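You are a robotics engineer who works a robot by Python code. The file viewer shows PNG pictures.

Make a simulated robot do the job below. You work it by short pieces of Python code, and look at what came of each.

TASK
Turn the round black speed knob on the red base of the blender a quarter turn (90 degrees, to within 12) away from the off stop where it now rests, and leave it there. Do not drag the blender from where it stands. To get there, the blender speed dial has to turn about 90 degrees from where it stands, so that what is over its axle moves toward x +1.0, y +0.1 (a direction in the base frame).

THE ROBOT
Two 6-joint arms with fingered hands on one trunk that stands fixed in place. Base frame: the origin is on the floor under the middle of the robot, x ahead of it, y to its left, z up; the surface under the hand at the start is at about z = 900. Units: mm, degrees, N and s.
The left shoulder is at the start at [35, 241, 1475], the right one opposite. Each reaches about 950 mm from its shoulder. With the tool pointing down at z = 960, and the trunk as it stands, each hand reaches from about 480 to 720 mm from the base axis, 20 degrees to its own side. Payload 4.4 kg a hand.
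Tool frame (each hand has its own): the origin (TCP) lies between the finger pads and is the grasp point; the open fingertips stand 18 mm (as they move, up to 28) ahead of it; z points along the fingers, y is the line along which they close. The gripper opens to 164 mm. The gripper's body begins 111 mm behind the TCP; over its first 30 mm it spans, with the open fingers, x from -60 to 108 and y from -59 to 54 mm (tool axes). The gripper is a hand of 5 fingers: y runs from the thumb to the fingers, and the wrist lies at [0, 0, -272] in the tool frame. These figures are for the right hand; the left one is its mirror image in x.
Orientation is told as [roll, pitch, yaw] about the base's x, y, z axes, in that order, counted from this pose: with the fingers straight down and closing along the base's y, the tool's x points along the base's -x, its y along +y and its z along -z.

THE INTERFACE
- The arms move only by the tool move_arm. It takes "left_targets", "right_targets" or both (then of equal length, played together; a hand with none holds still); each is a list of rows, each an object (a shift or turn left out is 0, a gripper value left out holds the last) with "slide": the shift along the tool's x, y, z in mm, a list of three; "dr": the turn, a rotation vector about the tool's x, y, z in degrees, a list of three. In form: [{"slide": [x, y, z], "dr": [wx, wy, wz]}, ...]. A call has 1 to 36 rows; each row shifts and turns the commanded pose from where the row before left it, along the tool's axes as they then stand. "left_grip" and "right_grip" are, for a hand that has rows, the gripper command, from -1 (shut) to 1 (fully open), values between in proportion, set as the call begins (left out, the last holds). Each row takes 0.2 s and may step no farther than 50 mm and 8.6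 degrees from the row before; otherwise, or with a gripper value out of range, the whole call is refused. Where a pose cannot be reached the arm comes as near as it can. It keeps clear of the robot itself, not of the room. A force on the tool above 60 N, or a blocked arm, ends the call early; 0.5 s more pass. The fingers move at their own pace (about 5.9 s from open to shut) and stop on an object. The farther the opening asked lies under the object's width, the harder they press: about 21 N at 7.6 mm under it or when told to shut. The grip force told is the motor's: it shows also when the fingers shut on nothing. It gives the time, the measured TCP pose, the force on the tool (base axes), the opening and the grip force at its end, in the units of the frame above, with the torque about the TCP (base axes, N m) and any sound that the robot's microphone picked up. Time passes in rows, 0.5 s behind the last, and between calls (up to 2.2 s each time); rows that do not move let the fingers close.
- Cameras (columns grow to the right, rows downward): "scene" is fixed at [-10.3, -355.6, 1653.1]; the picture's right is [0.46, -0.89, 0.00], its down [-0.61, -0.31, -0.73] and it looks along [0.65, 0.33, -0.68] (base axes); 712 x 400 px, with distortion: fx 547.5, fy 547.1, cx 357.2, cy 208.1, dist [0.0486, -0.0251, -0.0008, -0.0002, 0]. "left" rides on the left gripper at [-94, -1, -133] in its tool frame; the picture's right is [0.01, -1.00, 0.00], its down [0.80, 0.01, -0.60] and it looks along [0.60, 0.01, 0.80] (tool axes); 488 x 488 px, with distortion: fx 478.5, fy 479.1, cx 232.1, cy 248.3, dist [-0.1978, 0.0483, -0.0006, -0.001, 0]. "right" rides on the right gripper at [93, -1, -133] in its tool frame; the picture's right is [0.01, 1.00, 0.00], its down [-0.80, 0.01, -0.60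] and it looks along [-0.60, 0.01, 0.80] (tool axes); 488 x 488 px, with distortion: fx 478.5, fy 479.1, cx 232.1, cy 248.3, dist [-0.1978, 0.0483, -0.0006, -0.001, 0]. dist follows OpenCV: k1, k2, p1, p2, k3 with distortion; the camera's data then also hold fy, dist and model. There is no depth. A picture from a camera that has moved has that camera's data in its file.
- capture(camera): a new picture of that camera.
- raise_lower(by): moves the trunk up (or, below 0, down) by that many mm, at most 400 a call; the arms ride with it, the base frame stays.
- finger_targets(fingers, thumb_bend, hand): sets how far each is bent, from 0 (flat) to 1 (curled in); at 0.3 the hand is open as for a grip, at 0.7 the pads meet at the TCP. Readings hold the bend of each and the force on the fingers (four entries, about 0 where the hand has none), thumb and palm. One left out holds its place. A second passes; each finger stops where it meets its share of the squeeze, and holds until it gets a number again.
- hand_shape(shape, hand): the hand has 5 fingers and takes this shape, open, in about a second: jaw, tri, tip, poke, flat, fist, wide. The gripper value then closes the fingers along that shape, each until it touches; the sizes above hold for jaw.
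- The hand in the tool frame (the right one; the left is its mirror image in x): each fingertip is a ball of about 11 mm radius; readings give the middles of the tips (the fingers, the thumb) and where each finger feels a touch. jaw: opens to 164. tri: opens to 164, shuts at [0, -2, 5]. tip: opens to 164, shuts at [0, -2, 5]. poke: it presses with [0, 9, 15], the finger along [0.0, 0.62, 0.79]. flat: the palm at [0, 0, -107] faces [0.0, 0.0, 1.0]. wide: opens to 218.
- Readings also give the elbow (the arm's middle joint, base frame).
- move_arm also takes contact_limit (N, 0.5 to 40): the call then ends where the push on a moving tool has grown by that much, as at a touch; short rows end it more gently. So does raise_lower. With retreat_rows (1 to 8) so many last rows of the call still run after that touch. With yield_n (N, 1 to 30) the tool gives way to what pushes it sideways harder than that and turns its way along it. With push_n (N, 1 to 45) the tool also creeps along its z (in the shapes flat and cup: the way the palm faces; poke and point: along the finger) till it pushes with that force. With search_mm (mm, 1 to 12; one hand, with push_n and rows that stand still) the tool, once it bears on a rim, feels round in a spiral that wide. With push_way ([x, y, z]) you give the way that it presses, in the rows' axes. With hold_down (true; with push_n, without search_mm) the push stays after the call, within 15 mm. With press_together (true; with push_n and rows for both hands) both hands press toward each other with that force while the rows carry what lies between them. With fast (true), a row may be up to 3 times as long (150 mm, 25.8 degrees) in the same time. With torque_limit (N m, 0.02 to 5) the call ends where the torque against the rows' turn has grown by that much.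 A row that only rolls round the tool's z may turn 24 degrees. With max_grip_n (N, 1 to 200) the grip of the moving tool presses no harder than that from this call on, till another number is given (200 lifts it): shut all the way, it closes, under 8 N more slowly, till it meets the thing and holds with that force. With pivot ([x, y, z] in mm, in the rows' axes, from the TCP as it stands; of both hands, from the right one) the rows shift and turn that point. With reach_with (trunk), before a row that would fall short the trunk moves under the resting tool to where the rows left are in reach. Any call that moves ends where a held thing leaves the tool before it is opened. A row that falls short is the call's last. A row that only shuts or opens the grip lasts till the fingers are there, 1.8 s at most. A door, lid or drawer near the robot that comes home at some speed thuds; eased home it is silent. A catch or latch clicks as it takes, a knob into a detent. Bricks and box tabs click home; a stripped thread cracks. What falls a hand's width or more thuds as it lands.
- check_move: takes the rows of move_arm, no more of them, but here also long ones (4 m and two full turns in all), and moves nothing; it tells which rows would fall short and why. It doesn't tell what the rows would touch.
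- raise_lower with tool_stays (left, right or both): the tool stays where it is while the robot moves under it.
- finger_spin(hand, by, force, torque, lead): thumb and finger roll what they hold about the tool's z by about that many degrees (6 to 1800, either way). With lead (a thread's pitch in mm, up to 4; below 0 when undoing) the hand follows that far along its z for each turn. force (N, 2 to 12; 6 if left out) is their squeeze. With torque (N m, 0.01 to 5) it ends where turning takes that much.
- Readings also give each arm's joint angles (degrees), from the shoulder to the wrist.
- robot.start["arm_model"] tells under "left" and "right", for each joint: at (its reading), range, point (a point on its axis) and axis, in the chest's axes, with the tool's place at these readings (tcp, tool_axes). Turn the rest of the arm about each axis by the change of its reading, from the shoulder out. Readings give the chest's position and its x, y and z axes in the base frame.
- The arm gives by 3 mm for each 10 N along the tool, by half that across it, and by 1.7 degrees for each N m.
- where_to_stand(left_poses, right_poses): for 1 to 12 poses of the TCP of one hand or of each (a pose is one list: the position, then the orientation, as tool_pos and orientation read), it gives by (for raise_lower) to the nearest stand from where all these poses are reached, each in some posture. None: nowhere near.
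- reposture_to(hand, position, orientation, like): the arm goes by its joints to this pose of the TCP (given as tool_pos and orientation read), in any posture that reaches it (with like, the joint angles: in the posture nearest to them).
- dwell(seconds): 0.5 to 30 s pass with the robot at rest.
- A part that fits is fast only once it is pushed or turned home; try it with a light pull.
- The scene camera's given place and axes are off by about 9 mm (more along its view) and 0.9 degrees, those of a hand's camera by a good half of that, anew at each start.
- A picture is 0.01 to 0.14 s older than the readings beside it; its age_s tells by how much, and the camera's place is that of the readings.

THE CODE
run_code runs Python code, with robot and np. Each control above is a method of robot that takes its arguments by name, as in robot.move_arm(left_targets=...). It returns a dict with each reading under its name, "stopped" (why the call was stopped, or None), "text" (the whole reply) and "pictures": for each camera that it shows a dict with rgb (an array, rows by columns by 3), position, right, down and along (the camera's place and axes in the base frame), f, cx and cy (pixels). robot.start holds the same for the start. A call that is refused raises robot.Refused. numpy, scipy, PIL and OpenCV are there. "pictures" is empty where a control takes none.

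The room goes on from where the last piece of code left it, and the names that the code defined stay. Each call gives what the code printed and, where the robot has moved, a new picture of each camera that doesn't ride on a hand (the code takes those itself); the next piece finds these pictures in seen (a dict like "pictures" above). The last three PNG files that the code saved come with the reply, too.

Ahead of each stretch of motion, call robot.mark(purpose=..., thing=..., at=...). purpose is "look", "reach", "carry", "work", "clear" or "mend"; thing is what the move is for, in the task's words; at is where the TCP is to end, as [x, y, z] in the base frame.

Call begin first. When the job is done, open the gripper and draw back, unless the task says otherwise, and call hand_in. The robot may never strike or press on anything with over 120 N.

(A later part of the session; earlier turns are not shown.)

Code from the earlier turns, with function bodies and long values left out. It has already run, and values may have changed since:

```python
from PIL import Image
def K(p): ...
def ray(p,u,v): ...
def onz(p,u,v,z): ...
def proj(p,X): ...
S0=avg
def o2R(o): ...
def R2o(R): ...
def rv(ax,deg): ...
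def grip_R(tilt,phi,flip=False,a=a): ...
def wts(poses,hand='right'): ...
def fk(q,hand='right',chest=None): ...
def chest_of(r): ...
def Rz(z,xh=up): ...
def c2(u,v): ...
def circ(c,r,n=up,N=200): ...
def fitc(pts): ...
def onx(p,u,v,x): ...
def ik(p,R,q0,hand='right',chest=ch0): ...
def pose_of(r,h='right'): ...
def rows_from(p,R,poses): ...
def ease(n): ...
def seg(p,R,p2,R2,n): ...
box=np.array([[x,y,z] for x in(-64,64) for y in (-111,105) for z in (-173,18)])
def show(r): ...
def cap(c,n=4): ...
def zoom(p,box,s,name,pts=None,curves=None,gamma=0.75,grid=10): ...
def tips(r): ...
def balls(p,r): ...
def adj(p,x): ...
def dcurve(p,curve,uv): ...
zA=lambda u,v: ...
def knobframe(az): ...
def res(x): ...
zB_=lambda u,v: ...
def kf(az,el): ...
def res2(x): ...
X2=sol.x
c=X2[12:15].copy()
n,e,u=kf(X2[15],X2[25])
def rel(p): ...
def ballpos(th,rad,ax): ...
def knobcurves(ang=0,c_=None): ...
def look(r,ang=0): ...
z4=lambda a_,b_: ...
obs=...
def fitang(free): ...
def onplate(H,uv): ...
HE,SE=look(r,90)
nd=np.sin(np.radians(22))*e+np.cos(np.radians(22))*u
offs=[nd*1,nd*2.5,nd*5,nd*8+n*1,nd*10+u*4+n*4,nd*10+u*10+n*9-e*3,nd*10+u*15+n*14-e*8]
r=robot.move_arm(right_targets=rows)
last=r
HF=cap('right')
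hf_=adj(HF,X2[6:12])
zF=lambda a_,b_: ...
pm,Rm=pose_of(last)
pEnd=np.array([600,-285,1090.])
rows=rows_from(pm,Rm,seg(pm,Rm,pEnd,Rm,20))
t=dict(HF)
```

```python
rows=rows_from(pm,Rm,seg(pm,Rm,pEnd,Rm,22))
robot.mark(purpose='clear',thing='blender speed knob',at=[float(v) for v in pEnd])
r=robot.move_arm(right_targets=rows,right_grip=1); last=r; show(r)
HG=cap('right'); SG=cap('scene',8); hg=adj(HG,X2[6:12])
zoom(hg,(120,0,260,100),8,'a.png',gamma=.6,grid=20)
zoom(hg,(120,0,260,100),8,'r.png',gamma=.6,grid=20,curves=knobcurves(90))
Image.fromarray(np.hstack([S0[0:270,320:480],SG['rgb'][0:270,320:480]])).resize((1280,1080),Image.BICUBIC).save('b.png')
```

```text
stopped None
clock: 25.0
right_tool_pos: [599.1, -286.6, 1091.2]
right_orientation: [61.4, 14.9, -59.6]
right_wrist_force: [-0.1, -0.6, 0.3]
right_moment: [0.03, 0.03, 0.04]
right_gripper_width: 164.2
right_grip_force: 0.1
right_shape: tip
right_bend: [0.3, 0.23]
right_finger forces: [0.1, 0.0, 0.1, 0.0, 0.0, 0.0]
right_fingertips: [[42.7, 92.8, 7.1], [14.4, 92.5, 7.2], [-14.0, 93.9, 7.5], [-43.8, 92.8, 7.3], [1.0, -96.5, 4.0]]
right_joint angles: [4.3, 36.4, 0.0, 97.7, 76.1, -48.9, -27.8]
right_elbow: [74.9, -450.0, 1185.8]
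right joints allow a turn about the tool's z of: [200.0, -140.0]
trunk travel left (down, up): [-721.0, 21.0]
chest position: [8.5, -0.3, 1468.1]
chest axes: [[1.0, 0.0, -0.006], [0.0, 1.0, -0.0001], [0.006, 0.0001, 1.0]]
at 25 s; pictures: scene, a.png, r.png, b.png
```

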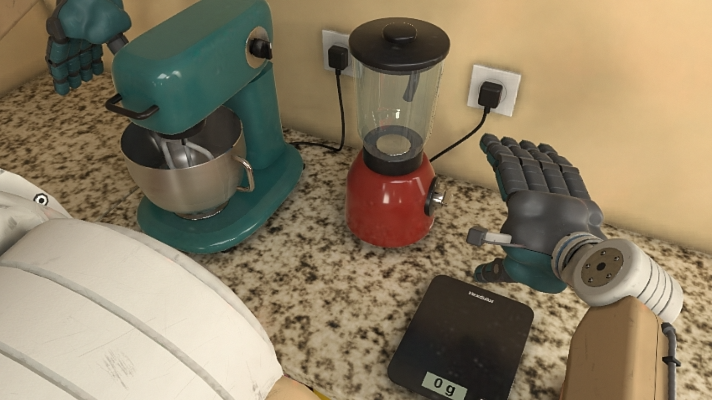

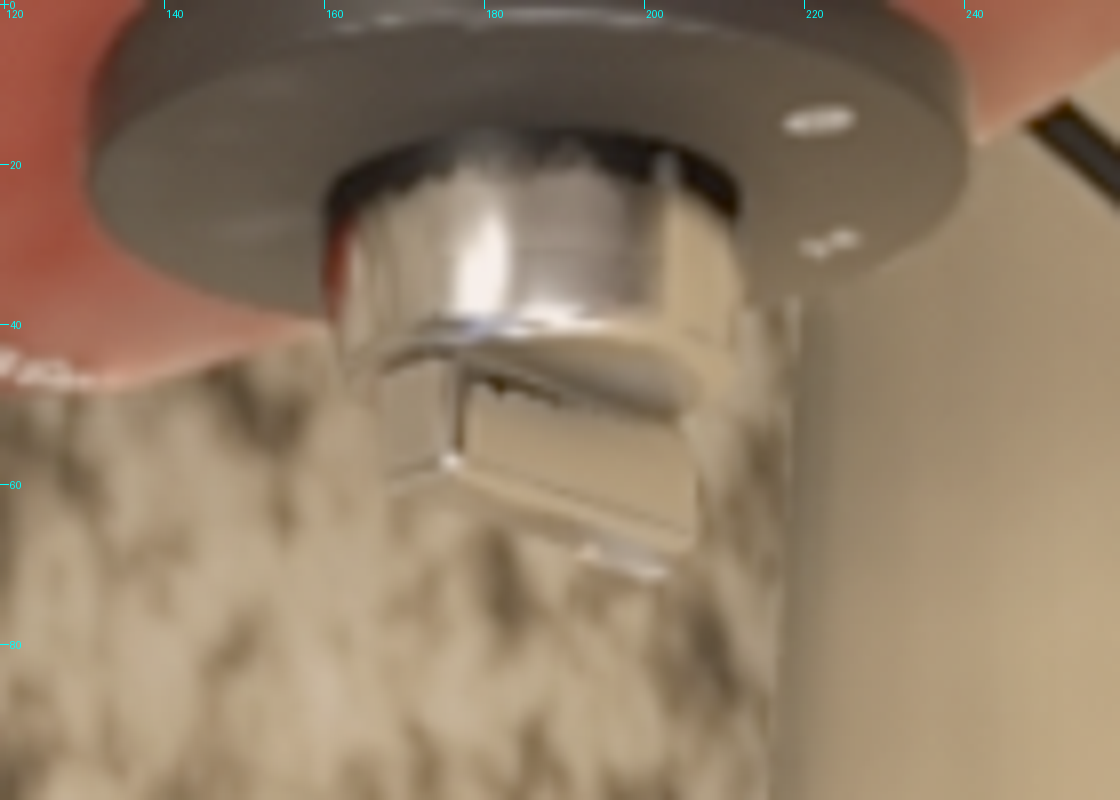

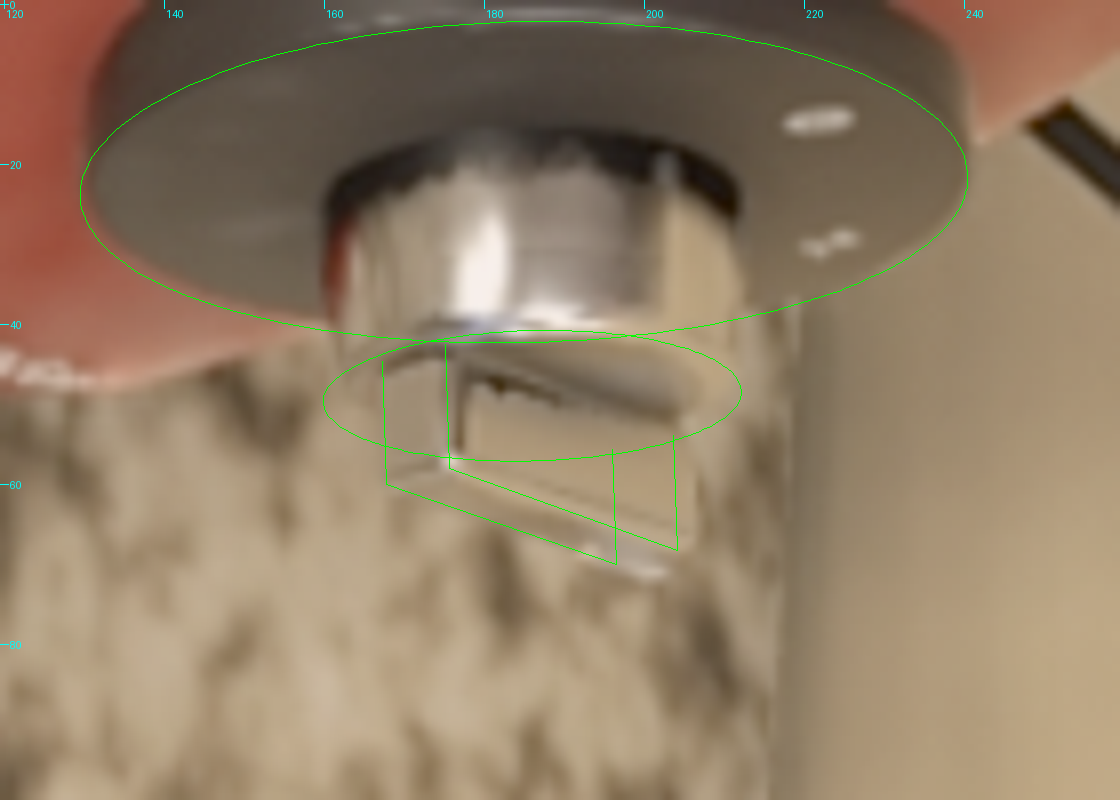

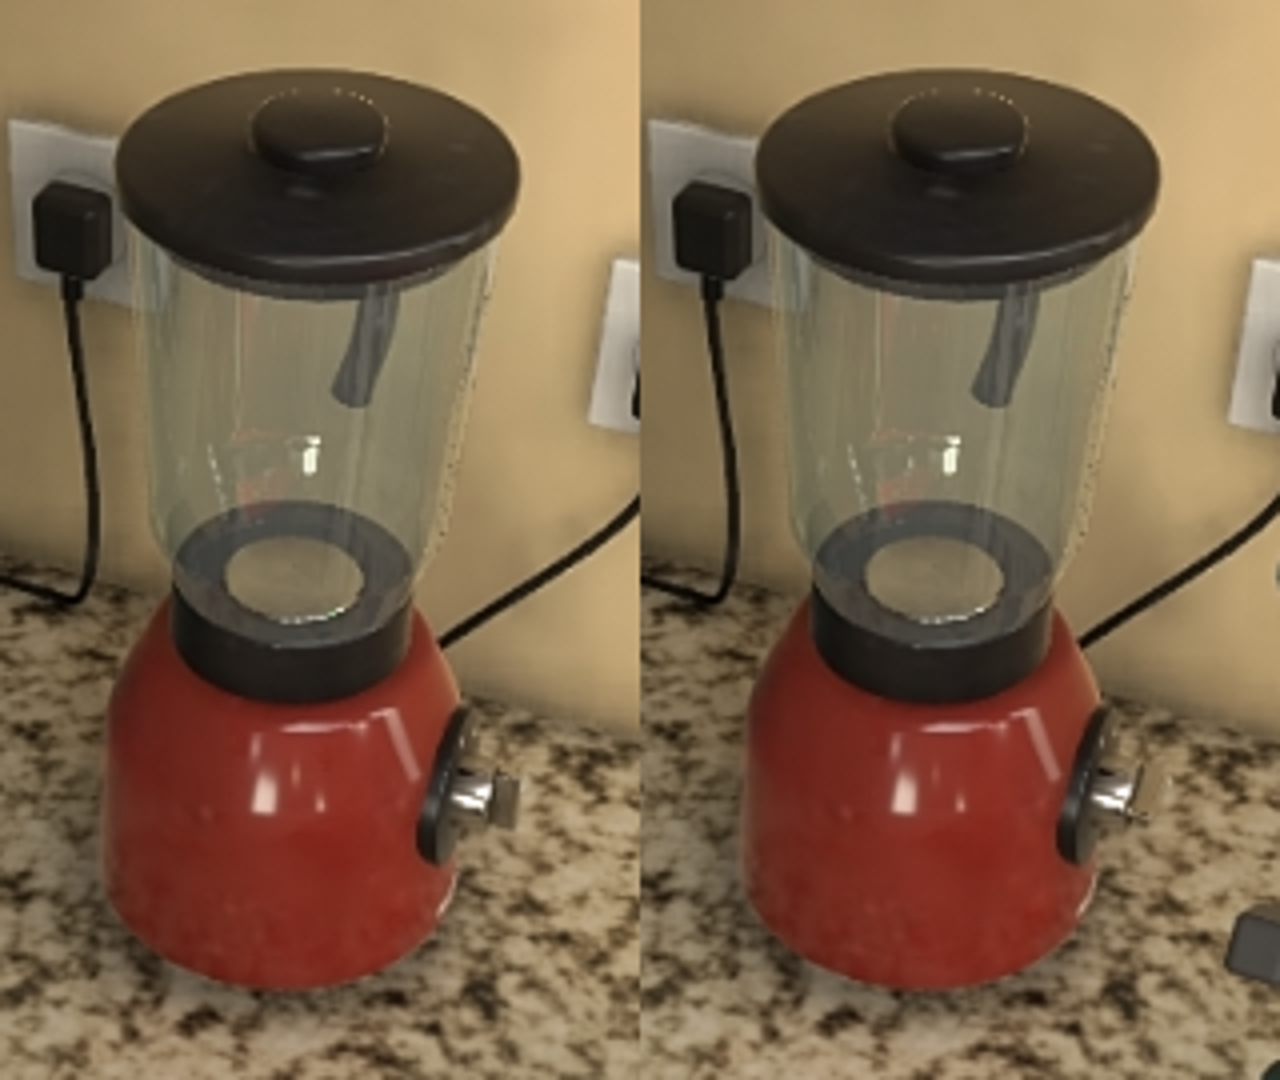

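Request:
hand_in()

```text
Handed in.
```

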